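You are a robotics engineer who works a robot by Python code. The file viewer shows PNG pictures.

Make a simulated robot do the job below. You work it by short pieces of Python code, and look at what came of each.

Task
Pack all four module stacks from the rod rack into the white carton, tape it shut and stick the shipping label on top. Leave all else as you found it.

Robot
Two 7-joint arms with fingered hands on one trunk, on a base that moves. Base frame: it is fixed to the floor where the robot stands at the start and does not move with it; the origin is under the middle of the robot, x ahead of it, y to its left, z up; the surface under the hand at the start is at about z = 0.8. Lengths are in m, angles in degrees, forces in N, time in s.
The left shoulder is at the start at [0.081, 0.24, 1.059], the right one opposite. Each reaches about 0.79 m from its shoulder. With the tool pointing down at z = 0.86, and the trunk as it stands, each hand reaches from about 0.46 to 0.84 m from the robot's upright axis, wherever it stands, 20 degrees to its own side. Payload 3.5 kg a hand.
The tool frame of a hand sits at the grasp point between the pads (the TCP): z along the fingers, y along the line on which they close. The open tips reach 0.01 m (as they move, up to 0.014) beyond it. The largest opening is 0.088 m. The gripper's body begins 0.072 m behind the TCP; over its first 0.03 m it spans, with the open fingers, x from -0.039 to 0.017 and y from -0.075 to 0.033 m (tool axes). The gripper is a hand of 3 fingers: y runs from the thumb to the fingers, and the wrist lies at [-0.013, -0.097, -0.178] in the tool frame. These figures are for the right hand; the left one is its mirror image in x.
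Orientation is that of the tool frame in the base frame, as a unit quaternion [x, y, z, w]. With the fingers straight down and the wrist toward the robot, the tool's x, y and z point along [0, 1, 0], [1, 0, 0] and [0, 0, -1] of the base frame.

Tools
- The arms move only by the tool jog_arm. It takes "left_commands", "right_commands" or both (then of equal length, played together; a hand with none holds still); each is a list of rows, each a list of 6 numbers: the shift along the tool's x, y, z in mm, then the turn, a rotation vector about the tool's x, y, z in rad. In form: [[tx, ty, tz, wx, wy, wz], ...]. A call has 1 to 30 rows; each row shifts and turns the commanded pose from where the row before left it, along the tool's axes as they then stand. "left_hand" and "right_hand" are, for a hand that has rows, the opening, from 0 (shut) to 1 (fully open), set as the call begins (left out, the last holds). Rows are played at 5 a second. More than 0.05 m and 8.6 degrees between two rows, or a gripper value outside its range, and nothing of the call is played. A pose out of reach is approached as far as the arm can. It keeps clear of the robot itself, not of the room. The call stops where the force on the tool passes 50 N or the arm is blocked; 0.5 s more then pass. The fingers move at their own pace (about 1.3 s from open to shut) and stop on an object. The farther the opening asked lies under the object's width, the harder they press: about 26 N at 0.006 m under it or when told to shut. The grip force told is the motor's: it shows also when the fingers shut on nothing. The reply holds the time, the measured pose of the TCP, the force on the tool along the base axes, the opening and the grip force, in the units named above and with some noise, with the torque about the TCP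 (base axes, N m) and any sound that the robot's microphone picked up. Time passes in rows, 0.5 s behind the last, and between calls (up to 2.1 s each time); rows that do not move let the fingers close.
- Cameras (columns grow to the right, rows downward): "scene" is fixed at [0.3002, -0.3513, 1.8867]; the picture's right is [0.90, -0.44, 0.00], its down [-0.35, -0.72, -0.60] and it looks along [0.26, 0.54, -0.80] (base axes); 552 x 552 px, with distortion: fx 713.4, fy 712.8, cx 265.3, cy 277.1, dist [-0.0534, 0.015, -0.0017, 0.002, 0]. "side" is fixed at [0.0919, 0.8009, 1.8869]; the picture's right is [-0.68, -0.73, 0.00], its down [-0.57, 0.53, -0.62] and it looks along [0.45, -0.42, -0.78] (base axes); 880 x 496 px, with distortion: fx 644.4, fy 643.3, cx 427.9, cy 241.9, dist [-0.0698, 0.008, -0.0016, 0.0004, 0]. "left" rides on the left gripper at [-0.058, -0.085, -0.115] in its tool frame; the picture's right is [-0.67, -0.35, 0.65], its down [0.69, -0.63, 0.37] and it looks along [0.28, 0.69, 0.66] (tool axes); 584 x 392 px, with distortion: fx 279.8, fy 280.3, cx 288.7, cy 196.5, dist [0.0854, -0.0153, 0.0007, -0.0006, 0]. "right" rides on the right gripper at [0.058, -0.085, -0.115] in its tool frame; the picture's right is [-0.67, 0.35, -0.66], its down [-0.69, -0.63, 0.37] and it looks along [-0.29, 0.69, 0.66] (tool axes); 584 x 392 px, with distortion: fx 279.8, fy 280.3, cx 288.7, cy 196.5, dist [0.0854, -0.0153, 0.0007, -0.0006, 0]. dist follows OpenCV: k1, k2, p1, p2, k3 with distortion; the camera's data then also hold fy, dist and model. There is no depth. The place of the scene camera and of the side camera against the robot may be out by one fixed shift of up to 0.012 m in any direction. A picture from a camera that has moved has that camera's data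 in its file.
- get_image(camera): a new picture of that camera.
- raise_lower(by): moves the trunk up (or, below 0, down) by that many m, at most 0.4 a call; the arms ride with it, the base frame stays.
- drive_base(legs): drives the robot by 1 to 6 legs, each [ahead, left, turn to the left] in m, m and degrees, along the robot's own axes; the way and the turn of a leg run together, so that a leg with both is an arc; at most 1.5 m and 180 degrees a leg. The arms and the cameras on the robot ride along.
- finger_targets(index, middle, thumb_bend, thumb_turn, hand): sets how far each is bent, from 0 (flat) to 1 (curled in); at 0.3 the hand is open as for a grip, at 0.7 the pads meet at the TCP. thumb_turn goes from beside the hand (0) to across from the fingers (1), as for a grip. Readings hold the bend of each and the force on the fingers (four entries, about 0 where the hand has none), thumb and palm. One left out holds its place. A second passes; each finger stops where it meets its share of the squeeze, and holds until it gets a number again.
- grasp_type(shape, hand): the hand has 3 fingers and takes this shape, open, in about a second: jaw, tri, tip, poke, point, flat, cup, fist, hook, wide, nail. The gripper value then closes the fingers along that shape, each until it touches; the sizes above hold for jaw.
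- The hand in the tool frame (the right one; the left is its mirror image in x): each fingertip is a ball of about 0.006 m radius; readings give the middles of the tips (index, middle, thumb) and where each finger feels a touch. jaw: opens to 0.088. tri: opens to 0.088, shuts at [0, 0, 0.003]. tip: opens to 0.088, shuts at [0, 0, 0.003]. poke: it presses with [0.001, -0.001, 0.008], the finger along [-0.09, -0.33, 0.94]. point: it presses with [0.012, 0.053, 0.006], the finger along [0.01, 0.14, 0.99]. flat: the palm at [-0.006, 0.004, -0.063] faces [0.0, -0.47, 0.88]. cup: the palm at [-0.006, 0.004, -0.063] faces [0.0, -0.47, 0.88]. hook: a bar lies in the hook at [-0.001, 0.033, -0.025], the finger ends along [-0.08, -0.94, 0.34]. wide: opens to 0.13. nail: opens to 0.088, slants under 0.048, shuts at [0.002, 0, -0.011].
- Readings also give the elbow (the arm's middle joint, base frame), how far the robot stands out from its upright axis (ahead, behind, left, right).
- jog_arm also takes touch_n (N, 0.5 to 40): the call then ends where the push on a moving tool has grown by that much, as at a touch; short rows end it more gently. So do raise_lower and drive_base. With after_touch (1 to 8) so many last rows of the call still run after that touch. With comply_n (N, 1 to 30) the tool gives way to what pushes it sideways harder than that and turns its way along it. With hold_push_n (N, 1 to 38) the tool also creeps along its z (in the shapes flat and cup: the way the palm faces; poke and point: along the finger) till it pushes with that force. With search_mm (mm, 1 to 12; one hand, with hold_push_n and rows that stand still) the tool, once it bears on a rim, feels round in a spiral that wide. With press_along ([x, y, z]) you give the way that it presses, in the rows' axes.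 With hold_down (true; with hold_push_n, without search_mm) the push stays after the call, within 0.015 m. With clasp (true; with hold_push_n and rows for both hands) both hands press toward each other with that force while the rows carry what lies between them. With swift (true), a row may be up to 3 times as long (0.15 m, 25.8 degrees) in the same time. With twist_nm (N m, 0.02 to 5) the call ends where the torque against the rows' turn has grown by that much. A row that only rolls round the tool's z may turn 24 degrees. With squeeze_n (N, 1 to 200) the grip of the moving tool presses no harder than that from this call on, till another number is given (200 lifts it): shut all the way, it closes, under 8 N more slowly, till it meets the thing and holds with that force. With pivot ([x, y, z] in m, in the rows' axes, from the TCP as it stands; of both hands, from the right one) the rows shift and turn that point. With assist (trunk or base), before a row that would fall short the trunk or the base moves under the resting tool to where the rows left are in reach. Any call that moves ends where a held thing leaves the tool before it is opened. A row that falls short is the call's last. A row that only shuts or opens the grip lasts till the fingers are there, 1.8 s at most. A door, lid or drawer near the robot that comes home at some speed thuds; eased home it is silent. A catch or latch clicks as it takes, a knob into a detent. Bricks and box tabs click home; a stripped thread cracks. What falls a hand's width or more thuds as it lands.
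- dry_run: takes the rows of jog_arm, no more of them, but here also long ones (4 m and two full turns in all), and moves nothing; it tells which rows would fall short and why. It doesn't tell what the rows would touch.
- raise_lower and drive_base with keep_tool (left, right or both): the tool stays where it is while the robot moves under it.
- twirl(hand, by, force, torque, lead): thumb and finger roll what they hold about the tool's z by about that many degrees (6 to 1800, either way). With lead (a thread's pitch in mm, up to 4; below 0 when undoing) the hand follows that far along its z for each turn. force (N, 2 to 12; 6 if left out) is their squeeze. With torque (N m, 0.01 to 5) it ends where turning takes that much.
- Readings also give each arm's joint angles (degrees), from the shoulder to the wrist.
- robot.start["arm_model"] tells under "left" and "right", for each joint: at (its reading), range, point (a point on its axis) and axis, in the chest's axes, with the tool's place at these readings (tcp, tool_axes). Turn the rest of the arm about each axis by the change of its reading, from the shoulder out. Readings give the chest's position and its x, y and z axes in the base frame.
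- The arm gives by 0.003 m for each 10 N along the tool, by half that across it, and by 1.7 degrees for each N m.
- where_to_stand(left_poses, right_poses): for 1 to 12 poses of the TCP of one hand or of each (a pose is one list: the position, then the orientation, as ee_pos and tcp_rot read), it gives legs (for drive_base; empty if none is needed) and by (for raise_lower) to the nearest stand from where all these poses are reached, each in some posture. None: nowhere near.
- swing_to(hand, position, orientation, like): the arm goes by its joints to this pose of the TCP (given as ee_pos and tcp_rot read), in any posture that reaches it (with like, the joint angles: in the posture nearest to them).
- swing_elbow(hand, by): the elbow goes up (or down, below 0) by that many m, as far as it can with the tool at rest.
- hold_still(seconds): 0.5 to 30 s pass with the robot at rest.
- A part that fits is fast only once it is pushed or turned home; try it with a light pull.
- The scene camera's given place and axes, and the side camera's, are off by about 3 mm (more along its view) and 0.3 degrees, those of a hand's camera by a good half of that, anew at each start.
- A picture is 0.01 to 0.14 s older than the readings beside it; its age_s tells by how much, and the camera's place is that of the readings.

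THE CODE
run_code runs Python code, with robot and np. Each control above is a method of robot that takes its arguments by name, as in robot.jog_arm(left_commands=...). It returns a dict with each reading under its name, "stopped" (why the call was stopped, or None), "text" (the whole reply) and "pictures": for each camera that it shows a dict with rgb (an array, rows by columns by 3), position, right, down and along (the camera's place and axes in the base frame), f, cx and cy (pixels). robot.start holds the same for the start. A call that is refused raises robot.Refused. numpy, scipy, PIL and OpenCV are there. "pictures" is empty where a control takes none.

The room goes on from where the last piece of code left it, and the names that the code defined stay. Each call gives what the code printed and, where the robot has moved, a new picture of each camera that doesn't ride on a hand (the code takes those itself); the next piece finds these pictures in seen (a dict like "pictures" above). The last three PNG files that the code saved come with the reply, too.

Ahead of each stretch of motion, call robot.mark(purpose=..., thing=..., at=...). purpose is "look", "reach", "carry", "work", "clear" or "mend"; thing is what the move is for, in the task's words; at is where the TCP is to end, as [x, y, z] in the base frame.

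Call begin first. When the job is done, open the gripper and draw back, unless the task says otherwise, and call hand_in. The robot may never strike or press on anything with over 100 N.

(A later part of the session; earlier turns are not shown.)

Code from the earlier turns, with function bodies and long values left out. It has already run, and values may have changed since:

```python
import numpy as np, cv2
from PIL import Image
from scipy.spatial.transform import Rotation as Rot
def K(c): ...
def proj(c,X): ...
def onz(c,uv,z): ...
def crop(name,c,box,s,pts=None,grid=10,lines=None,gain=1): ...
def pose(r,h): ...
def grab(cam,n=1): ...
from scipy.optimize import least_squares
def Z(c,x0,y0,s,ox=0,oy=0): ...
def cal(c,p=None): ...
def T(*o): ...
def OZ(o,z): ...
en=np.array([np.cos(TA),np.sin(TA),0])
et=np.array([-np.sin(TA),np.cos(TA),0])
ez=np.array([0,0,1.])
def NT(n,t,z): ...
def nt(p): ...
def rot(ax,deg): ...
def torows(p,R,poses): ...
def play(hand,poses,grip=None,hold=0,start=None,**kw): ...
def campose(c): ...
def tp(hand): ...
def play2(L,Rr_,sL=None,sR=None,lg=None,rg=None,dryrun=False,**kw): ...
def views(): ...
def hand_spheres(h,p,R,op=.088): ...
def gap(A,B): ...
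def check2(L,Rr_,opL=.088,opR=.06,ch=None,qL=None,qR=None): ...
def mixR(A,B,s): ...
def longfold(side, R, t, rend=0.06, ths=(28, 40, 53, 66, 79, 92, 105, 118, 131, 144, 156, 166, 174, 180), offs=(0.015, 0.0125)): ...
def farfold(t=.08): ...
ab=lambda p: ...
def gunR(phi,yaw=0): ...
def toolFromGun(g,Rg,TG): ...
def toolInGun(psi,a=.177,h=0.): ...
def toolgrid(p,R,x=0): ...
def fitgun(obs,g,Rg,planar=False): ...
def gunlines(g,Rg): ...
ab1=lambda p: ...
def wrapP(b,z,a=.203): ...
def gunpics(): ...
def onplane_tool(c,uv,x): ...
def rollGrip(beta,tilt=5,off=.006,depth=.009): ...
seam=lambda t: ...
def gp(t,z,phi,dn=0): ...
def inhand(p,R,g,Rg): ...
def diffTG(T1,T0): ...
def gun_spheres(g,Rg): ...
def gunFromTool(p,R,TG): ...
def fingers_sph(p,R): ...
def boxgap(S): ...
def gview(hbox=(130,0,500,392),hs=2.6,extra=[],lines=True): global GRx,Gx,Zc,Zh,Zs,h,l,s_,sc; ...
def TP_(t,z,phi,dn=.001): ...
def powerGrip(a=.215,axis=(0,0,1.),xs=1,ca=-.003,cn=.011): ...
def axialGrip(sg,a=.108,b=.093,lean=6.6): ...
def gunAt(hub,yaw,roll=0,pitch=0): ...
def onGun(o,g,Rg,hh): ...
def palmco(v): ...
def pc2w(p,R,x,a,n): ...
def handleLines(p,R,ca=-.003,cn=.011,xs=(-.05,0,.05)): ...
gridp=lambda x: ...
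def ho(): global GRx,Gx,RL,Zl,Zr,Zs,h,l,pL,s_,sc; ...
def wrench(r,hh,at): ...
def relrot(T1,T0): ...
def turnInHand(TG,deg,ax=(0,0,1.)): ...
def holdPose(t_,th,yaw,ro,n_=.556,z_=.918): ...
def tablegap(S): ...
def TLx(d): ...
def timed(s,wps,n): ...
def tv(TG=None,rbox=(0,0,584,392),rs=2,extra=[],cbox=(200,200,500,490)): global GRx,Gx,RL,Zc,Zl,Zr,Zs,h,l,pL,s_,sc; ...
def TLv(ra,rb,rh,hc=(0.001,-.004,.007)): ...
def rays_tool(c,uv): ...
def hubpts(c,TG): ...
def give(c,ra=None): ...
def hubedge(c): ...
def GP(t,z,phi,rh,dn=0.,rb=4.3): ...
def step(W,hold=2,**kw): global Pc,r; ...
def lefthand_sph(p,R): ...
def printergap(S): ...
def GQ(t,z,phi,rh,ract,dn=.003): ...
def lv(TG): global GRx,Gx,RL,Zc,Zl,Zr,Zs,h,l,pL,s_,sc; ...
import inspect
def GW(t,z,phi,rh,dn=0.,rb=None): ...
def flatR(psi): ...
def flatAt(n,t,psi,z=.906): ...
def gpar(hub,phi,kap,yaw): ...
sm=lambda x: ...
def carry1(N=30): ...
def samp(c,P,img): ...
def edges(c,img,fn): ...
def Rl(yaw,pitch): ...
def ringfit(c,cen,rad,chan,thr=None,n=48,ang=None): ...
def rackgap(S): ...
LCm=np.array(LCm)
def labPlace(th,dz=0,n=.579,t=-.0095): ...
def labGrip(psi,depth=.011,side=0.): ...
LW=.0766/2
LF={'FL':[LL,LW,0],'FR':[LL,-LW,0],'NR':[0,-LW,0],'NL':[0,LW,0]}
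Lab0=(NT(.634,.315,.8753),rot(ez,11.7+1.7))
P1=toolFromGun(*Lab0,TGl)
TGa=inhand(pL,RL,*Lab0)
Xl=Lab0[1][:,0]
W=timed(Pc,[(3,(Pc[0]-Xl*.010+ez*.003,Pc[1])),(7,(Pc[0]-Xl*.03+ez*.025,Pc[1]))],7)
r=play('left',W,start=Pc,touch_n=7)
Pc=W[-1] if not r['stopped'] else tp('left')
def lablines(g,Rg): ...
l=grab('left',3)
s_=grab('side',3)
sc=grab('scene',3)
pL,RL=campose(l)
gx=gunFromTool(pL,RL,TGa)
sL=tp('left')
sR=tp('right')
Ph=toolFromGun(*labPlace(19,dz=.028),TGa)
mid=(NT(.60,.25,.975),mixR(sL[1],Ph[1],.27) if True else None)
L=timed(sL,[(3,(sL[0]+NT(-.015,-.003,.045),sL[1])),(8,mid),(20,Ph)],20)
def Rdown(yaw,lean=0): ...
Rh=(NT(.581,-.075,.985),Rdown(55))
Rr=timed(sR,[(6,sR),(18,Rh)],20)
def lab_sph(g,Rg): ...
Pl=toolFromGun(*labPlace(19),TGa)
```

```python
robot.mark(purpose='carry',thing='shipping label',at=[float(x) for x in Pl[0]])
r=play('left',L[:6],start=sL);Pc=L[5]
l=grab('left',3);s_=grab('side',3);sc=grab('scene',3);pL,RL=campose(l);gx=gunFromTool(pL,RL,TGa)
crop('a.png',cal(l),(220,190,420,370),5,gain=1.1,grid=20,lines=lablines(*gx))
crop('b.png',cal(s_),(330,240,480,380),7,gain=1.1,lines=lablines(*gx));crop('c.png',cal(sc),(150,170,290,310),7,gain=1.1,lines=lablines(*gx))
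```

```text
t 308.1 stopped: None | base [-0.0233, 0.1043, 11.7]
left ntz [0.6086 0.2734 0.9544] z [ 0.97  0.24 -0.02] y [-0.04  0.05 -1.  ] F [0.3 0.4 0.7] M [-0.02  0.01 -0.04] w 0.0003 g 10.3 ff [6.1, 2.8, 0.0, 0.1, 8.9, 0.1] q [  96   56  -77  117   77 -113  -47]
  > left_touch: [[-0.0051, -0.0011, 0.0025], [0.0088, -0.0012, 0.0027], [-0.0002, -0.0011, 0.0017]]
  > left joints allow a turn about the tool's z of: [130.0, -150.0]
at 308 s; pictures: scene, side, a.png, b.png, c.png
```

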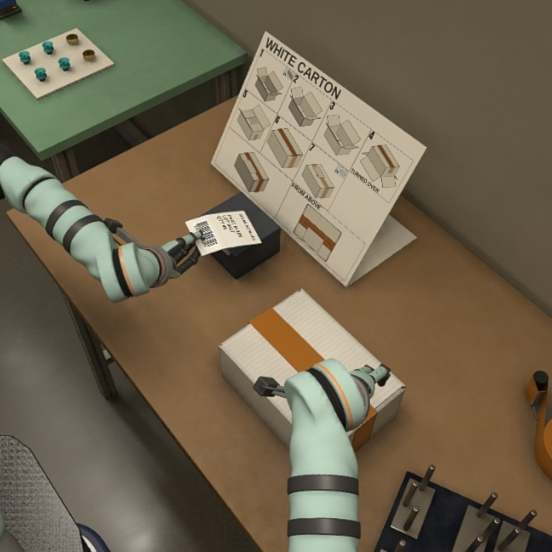

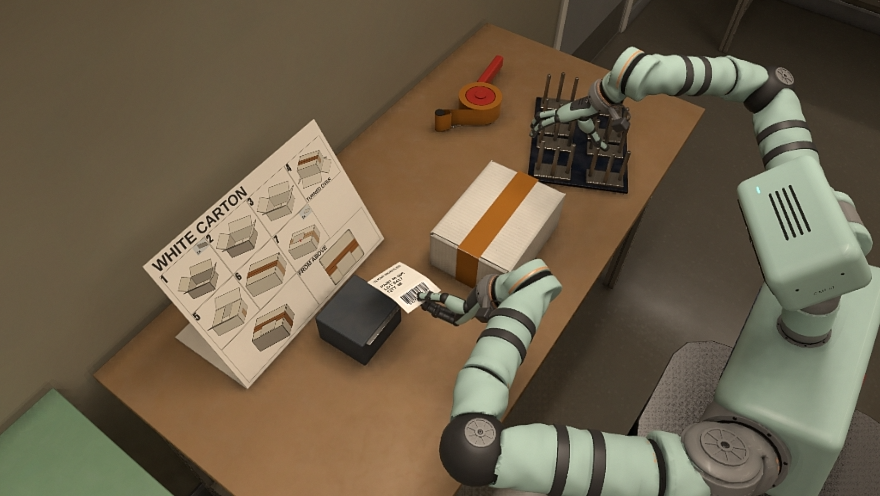

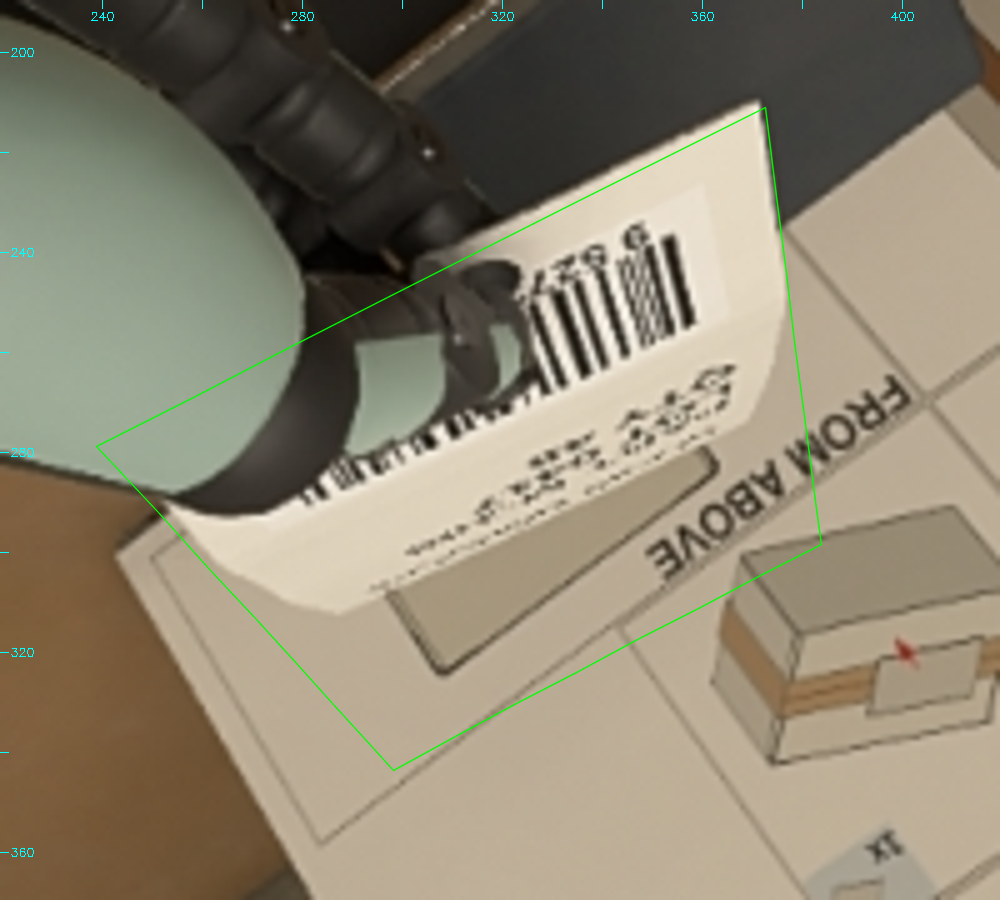

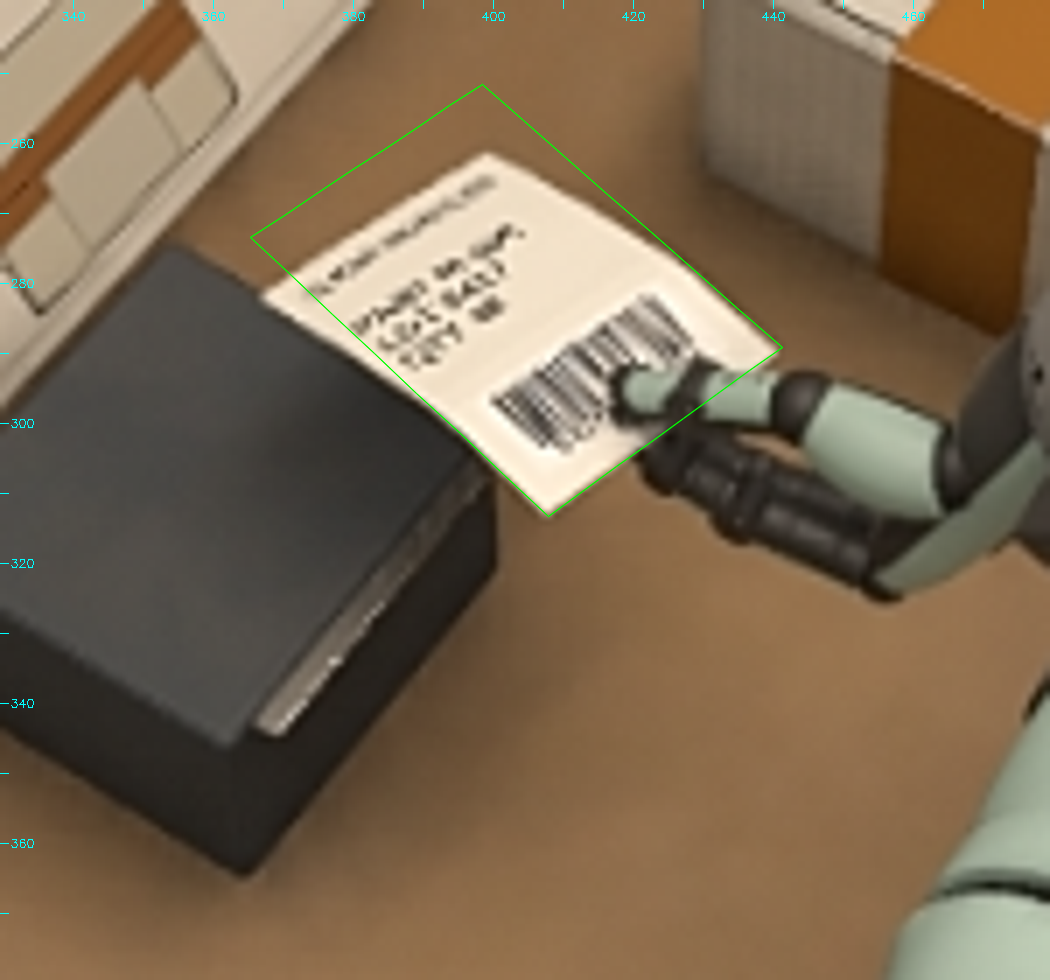

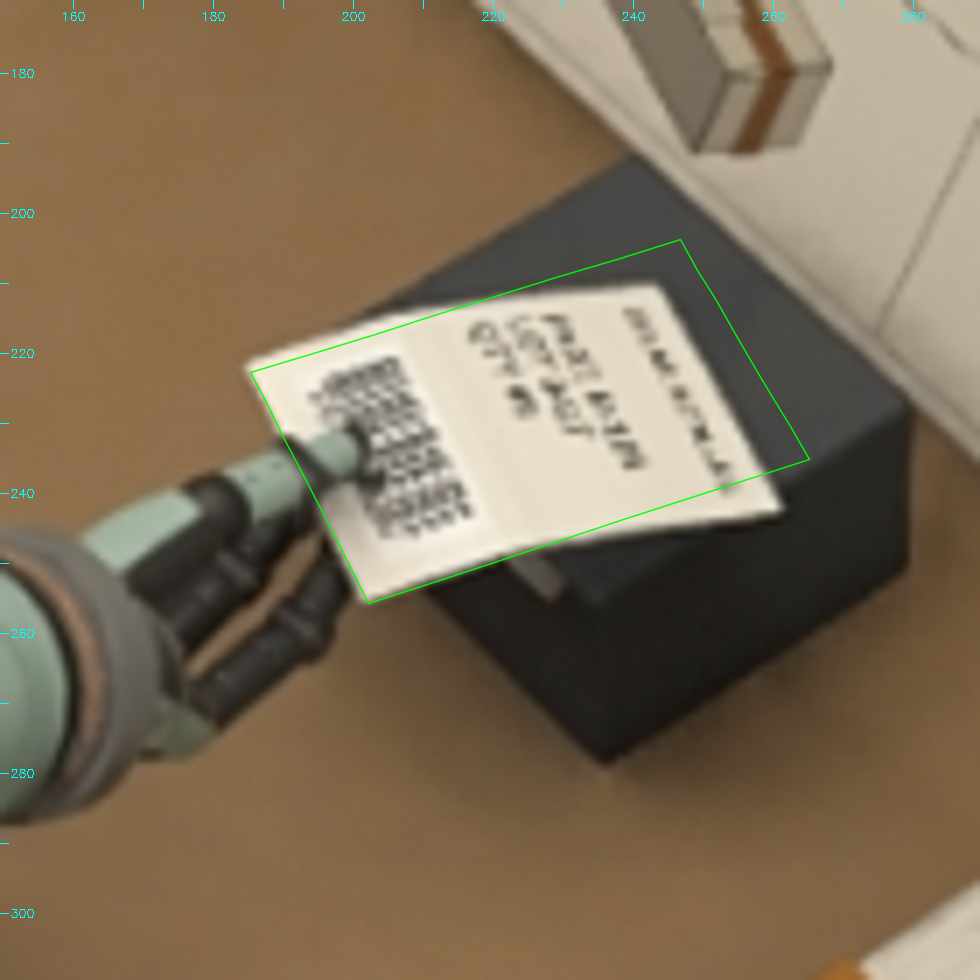

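```python
Zb=Z(s_,330,240,7);Zc=Z(sc,150,170,7);Za=Z(l,220,190,5)
for nm,a,b,c in [('FL',(730,424),(259,296),(657,284)),('FR',(339,614),(488,152),(784,511)),('NL',(759,100),(547,515),(243,362))]:
    P,e=T(Za(*a),Zb(*b),Zc(*c));print(nm,nt(P),e,gx[1].T@(P-gx[0]))
s2=grab('side',16);sc2=grab('scene',16)
a=np.asarray(s2['rgb'],float)[255:320,360:450];g=a.sum(2);g=np.clip((g-600)/(720-600),0,1)*255
Image.fromarray(g.astype(np.uint8)).resize((1080,780),Image.BICUBIC).save('a.png')
l2=grab('left',10);a=np.asarray(l2['rgb'],float)[200:320,240:390];g=a.sum(2);g=np.clip((g-560)/(680-560),0,1)*255
Image.fromarray(g.astype(np.uint8)).resize((1050,840),Image.BICUBIC).save('b.png')
```

```text
FL [0.7182 0.2901 0.9325] [0.0035, 0.001, 0.0029] [ 0.1112  0.039  -0.0202]
FR [0.7008 0.217  0.927 ] [0.0014, 0.0003, 0.0012] [ 0.1108 -0.0363 -0.0227]
NL [0.6096 0.314  0.9587] [0.0019, 0.0005, 0.0016] [-0.001   0.039   0.0012]
at 308 s; pictures: a.png, b.png
```

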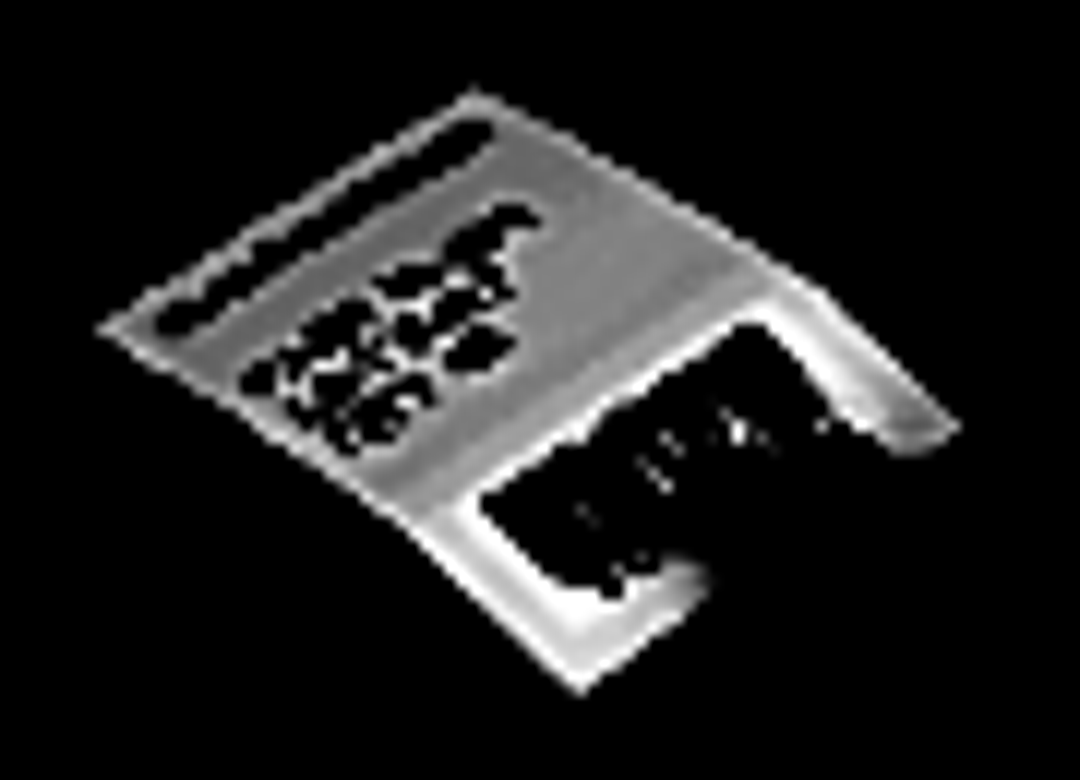

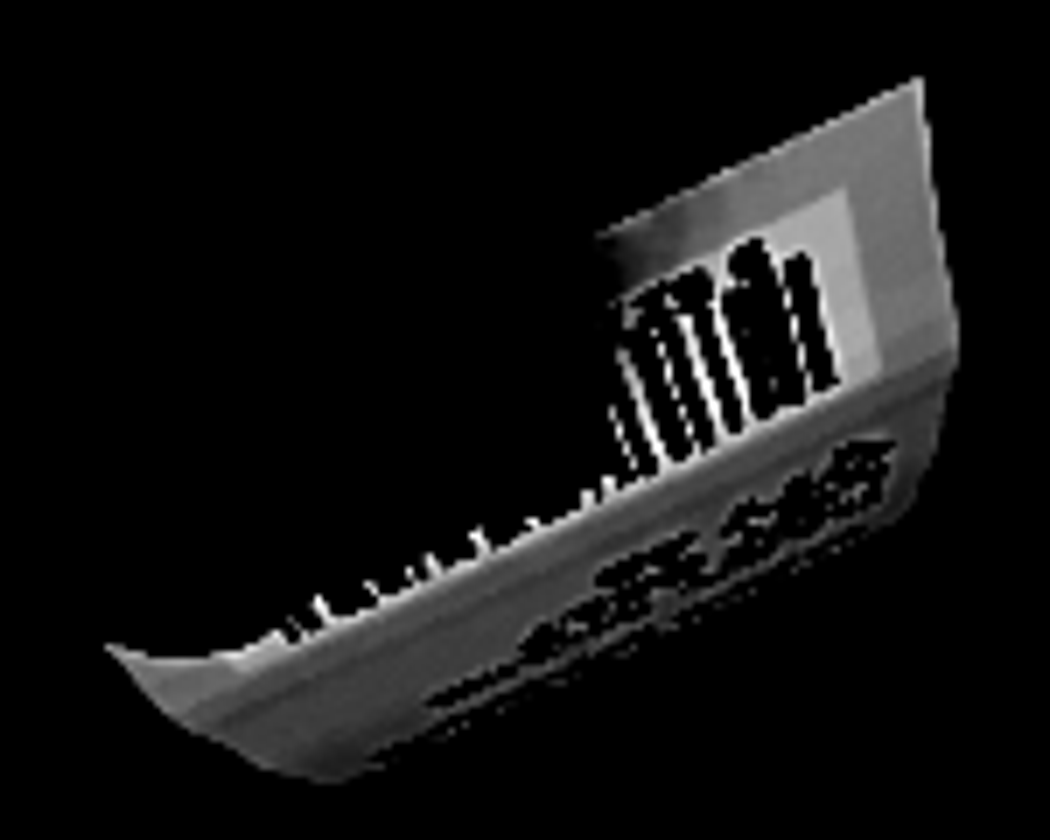

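```python
Rk=rot(ez,11.7+1.7-90);FarT=NT(.579,-.0095,.906)+Rk[:,0]*.0575
def labAt(th,hT,back):
    """tool pose: gripped segment tilted th, pinch hT over the top and 'back' from the far edge's target"""
    Rb=Rk@rot([0,1,0],th);pin=FarT-Rk[:,0]*back+ez*hT;g=pin-Rb[:,0]*.013
    return toolFromGun(g,Rb,TGa)
print(TGa[0])
Ph=labAt(22,.075,.0855)
L=timed(Pc,[(4,(NT(.595,.21,.995),mixR(Pc[1],Ph[1],.25))),(11,(Ph[0]+NT(0,.03,.014),mixR(Pc[1],Ph[1],.85))),(15,Ph)],15)
Rh=(NT(.581,-.085,.98),Rdown(55));sR=tp('right')
Rr=timed(sR,[(4,sR),(15,Rh)],15)
def droop_sph(p,R):
    g,Rg=gunFromTool(p,R,TGa);return np.array([[*(g+Rg@[x,y,z]),.001] for x,z in((0,0),(.038,0),(.075,-.009),(.111,-.022)) for y in(-LW,0,LW)])
print([boxgap(droop_sph(*w)) for w in L]);print([gap(droop_sph(*w),hand_spheres('right',*v,.0))[0] for w,v in zip(L,Rr)][6:])
print('final',boxgap(hand_spheres('left',*labAt(22,.027,.098),0)))
robot.mark(purpose='carry',thing='shipping label',at=[float(x) for x in labAt(22,.027,.098)[0]])
r=play2(L,Rr,Pc,sR,rg=0.);Pc=L[-1];PcR=Rr[-1];print(r['right_fingertips'])
l=grab('left',3);s_=grab('side',4);sc=grab('scene',4);h=grab('right',3);pL,RL=campose(l);print(nt(Pc[0]-pL))
tg=lablines(FarT-Rk[:,0]*.115,Rk)
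crop('a.png',cal(h),(0,0,584,392),1.8,gain=1.1,grid=50,lines=tg)
crop('b.png',cal(s_),(440,150,580,280),7,gain=1.1,lines=tg);crop('c.png',cal(sc),(220,310,380,460),6.5,gain=1.1,lines=tg)
```

```text
[ 0.0073 -0.0005 -0.0038]
[0.0843, 0.0681, 0.0572, 0.0509, 0.0498, 0.047, 0.0438, 0.0408, 0.0381, 0.0356, 0.0327, 0.0292, 0.0251, 0.0209, 0.0169]
[0.172, 0.143, 0.114, 0.089, 0.072, 0.062, 0.057, 0.05, 0.042]
final -0.0023
t 312.3 stopped: None | base [-0.0233, 0.1044, 11.7]
left ntz [0.5771 0.0243 0.979 ] z [ 0.48 -0.81 -0.33] y [ 0.    0.38 -0.92] F [0.7 0.1 0.3] M [ 0.02  0.03 -0.02] w 0.0003 g 9.7 ff [5.7, 2.7, 0.0, 0.1, 8.9, 0.0] q [ 100   38  -63   98   97  -83 -139]
right ntz [ 0.5805 -0.0853  0.9795] z [-0.  0. -1.] y [ 0.57  0.82 -0.  ] F [-0.7  0.   0.4] M [ 0.    0.   -0.01] w 0.0044 g 0.0 ff [0.1, 0.1, 0.1, 0.0, 0.0, 0.0] q [ 86  70 -50  95 124 -81  12]
  > left_touch: [[-0.0053, -0.0004, 0.0031], [0.009, -0.0002, 0.0033], [0.0003, -0.0009, 0.0028]]
  > left joints allow a turn about the tool's z of: [220.0, -360.0]
  > right joints allow a turn about the tool's z of: [150.0, -60.0]
[[0.0051, 0.0024, 0.0027], [-0.0093, 0.0055, 0.0032], [0.0006, -0.0133, 0.0028]]
[ 0.0013 -0.0026 -0.0003]
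at 312 s; pictures: scene, side, a.png, b.png, c.png
```

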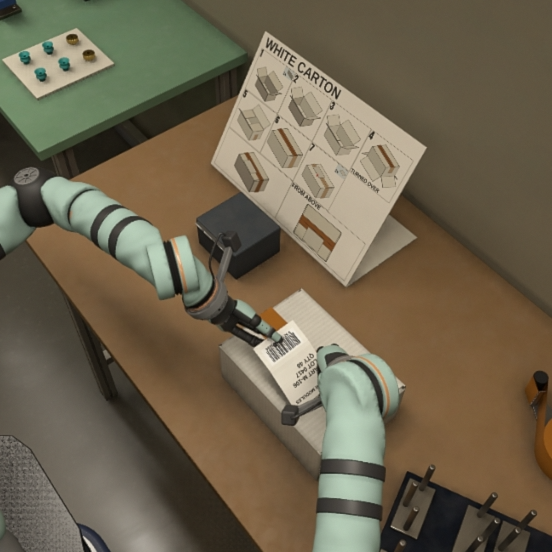

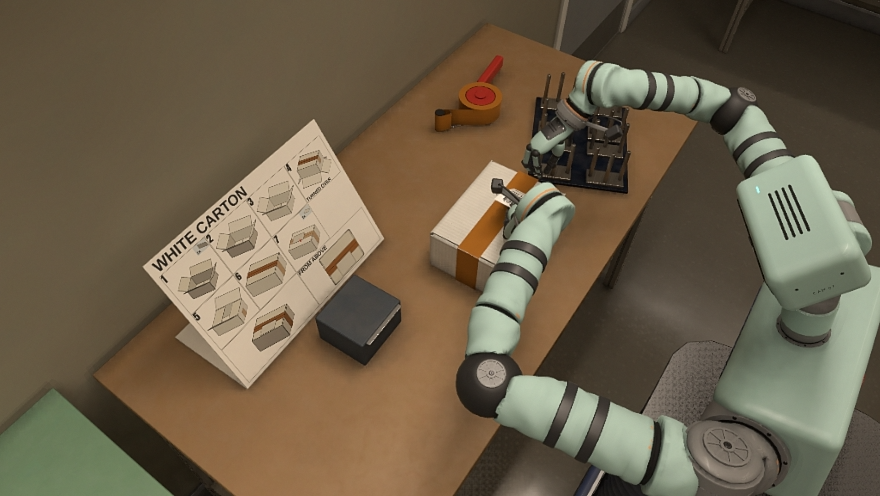

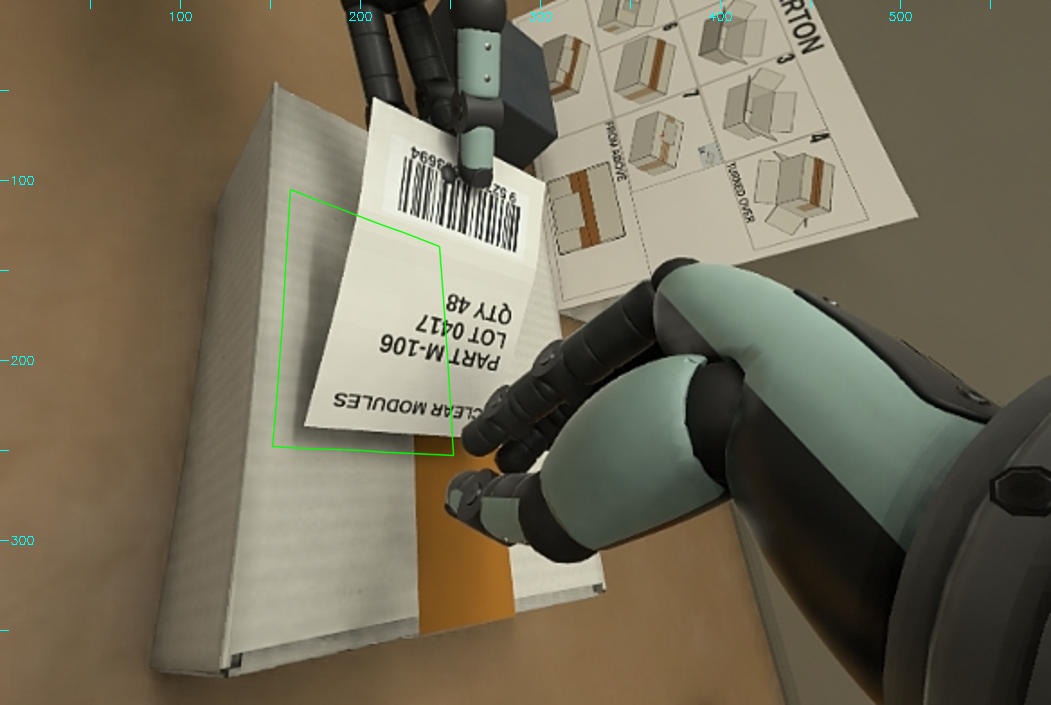

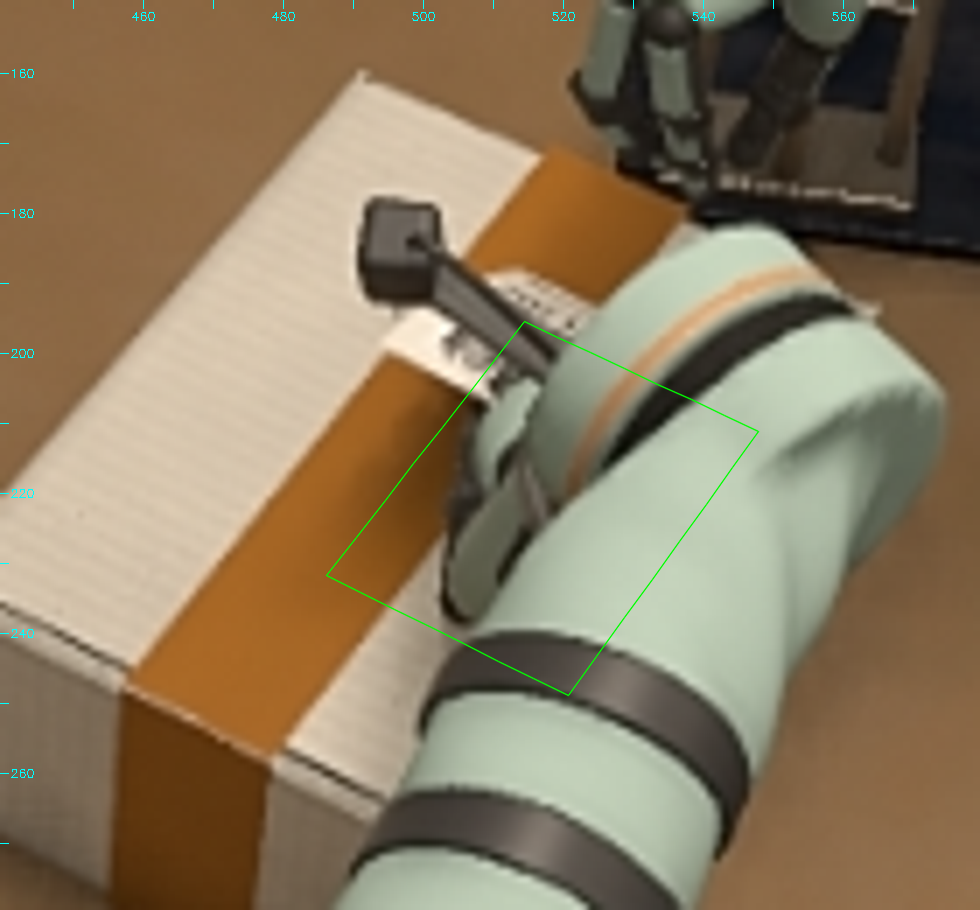

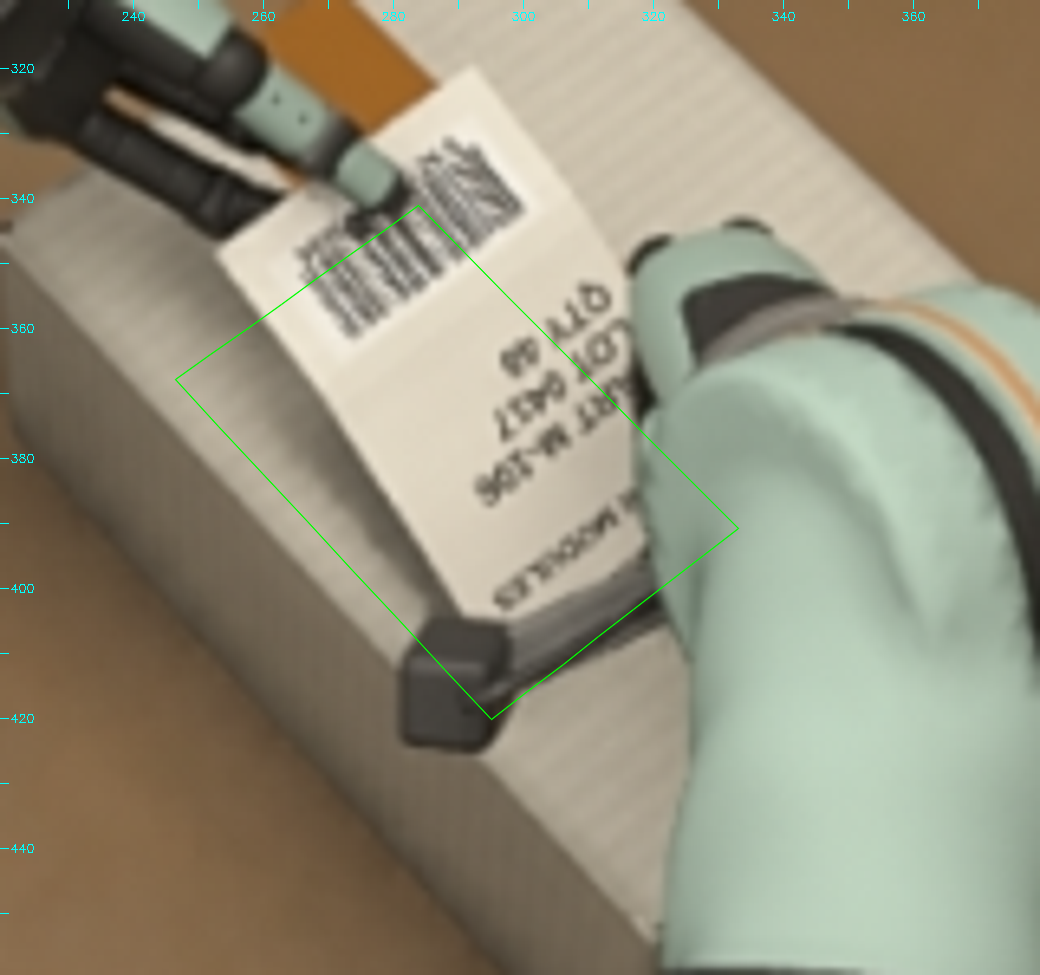

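```python
Zr=Z(h,0,0,1.8);Zc=Z(sc,220,310,6.5);Zb=Z(s_,440,150,7)
Kc=NT(.6205,-.0095,.906);Rc=rot(ez,13.4)
kk=lambda P:(Rc.T@(P-Kc)).round(4)
for nm,o in [('NR',(Zr(372,97),Zc(214,254))),('NL',(Zr(546,182),Zc(474,64),Zb(381,348)))]:
    P,e=T(*o);print(nm,kk(P),e)
for nm,uv,z in [('cNL',(275,83),.904),('cNR',(223,672),.903),('cFR',(605,589),.903),('tapeN',(417,600),.906),('tapeF',(511,580),.906)]: print(nm,kk(OZ(Zr(*uv),z)))
for z in(.92,.925,.93): print('FR',kk(OZ(Zr(305,427),z)))
crop('a.png',cal(l),(200,150,440,380),4,gain=1.1,grid=20,lines=tg)
crop('b.png',cal(h),(150,30,330,270),4.2,gain=1.0,grid=20)
```

```text
Traceback (most recent call last):
  File "code191", line 6, in <module>
    P,e=T(*o);print(nm,kk(P),e)
        ~^^^^
  File "code8", line 2, in T
    def T(*o): return tri(*[(cal(c),uv) for c,uv in o])
                             ~~~^^^
  File "code7", line 46, in cal
    R=Rc(c); d=dict(c); d['position']=np.array(c['position'])+R.T@p[:3]
TypeError: 'numpy.ndarray' object is not callable
at 312 s; pictures: none, as the robot has not moved
```

```python
Rkc=Rc.copy()
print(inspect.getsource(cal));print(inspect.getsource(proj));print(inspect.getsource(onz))
import linecache,re
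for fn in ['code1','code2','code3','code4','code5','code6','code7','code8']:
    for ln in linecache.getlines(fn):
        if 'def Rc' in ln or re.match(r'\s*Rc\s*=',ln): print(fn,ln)
```

```text
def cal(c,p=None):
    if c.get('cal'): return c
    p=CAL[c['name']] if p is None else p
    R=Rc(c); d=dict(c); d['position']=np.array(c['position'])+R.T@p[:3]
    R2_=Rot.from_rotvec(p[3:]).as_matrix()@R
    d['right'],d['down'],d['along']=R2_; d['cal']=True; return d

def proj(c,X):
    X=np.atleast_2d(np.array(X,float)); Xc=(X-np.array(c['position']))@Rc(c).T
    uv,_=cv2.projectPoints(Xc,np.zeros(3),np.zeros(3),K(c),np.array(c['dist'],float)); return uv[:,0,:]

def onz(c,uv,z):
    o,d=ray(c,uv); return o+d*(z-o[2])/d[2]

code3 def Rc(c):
at 312 s; pictures: none, as the robot has not moved
```

```python
ls=linecache.getlines('code3');i=[k for k,x in enumerate(ls) if x.startswith('def Rc')][0];j=i+1
while j<len(ls) and ls[j].startswith(' '): j+=1
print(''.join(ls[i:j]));exec(''.join(ls[i:j]))
kk=lambda P:(Rkc.T@(P-Kc)).round(4)
for nm,o in [('NR',(Zr(372,97),Zc(214,254))),('NL',(Zr(546,182),Zc(474,64),Zb(381,348)))]:
    P,e=T(*o);print(nm,kk(P),e)
for nm,uv,z in [('cNL',(275,83),.904),('cNR',(223,672),.903),('cFR',(605,589),.903),('tapeN',(417,600),.906),('tapeF',(511,580),.906)]: print(nm,kk(OZ(Zr(*uv),z)))
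for z in(.92,.925,.93): print('FR',kk(OZ(Zr(305,427),z)))
crop('a.png',cal(l),(200,150,440,380),4,gain=1.1,grid=20,lines=tg)
crop('b.png',cal(h),(150,30,330,270),4.2,gain=1.0,grid=20)
```

```text
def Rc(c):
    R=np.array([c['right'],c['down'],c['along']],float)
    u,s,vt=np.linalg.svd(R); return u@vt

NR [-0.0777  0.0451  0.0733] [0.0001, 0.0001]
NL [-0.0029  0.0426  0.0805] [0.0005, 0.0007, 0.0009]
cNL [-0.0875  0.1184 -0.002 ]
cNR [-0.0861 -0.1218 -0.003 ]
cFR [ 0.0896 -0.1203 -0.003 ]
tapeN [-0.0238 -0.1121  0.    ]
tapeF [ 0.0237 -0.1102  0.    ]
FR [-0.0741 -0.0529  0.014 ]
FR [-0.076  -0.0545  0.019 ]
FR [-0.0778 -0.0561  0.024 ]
at 312 s; pictures: a.png, b.png
```

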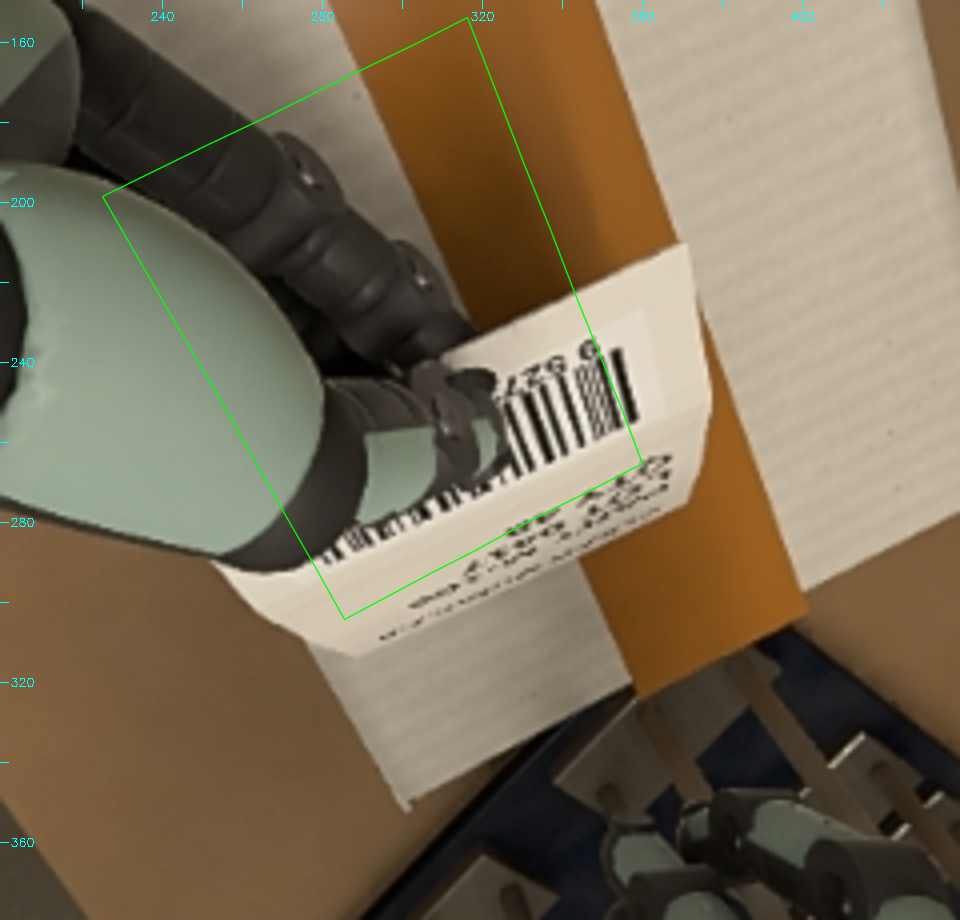

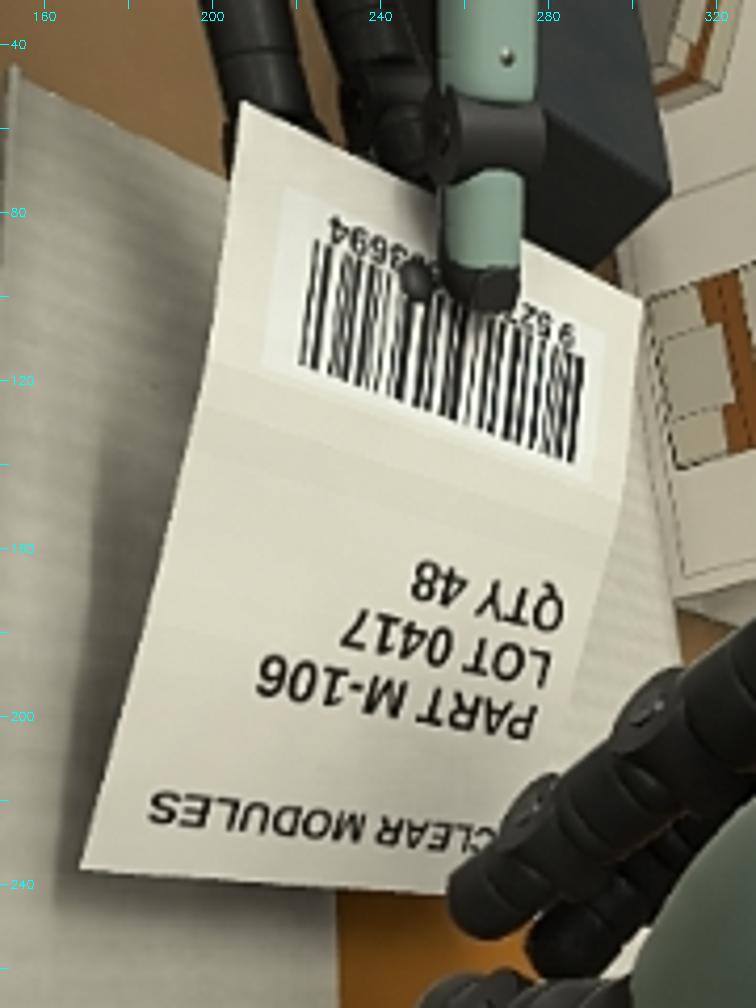

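```python
Zr2=Z(h,150,30,4.2);Zl2=Z(l,200,150,4)
def labpt(x,s,y):
    g=gx[0]+x[:3];Rg=Rot.from_rotvec(x[3:6]).as_matrix()@gx[1];seg=.115/3
    a=[0,x[6],x[6]+x[7]];P=np.zeros(3)
    for k in range(3):
        d=np.clip(s-k*seg,0,seg);P=P+d*np.array([np.cos(a[k]),0,-np.sin(a[k])])
    return g+Rg@(P+[0,y,0])
gx=gunFromTool(pL,RL,TGa)
obs=[(Zr2(241,100),0,-LW),(Zr2(645,302),0,LW),(Zr2(81,869),.115,-LW),(Zl2(685,242),0,LW),(Zl2(688,503),.115,LW),(Zl2(355,657),.115,-LW),(Zc(214,254),0,-LW),(Zc(474,64),0,LW),(Zb(381,348),0,LW)]
f=lambda x:np.concatenate([proj(cal(c),labpt(x,s,y))[0]-uv for (c,uv),s,y in obs]+[[(x[7]-.35*x[6])*10]])
sol=least_squares(f,np.array([0,0,0,0,0,0,.2,.08])+1e-4,x_scale=.01);x=sol.x;print(np.round(sol.fun,1),np.degrees(x[3:]).round(1),x[:3])
for nm,s,y in[('NR',0,-LW),('NL',0,LW),('FR',.115,-LW),('FL',.115,LW)]: print(nm,kk(labpt(x,s,y)))
gN=(gx[0]+x[:3],Rot.from_rotvec(x[3:6]).as_matrix()@gx[1]);print((Rkc.T@gN[1]).round(3))
TGb=inhand(pL,RL,*gN);print(TGb[0],relrot(TGb,TGa))
```

```text
[-1.3 -1.1 -2.3  0.1 -2.5 -0.9  3.1 -0.3  1.2 -1.1  3.   0.5  0.1  0.9 -0.3  1.  -0.6  0.5  0. ] [-6.9 -3.3 -0.2 21.6  7.6] [ 0.0019 -0.0007 -0.0032]
NR [-0.0794  0.0427  0.0756]
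NL [-0.0028  0.0429  0.0784]
FR [-0.0769 -0.0531  0.0171]
FL [-0.0004 -0.0529  0.0199]
[[ 0.012  0.999 -0.035]
 [-0.968  0.003 -0.25 ]
 [-0.249  0.036  0.968]]
[ 0.0049 -0.0022 -0.0018] [ 1.5 -7.5  0.5]
at 312 s; pictures: none, as the robot has not moved
```

```python
ex,ey=Rkc[:,0],Rkc[:,1]
R1=rot(ey,2.5)@Pc[1];p1=Pc[0]-ex*.0012-ey*.004
W=timed(Pc,[(3,(p1-ez*.014,R1)),(4.2,(p1-ez*.019,R1)),(8,(p1-ez*.039+ey*.011,rot(ex,2)@R1))],8)
print([boxgap(hand_spheres('left',*w,0)) for w in W],nt(W[-1][0]))
robot.mark(purpose='carry',thing='shipping label',at=[float(v) for v in W[-1][0]])
r=play('left',W,start=Pc,hold=2);Pc=W[-1]
l=grab('left',3);sc=grab('scene',4);h=grab('right',3)
crop('a.png',cal(l),(200,150,440,380),4,gain=1.1,grid=20,lines=tg)
crop('b.png',cal(h),(130,30,330,270),4.2,gain=1.0,grid=20,lines=tg);crop('c.png',cal(sc),(220,310,380,460),6.5,gain=1.1,lines=tg)
```

```text
[0.0414, 0.0371, 0.0328, 0.0283, 0.0237, 0.0188, 0.0138, 0.0088] [0.5761 0.0321 0.9406]
t 314.5 stopped: None | base [-0.0233, 0.1044, 11.7]
left ntz [0.576  0.0325 0.9414] z [ 0.46 -0.8  -0.38] y [-0.05  0.41 -0.91] F [-0.4  1.6  0.4] M [ 0.01 -0.01  0.01] w 0.0003 g 10.3 ff [5.6, 2.4, 0.0, 0.0, 8.1, 0.0] q [  97   38  -65   97   96  -83 -141]
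  > left_mean force: [0.13, -0.35, 0.37]
  > left_touch: [[-0.0052, -0.0007, 0.0024], [0.0089, 0.0, 0.003], [0.0003, -0.0008, 0.0013]]
  > right_mean force: [-0.29, -0.38, 0.14]
  > left joints allow a turn about the tool's z of: [220.0, -360.0]
at 315 s; pictures: scene, side, a.png, b.png, c.png
```

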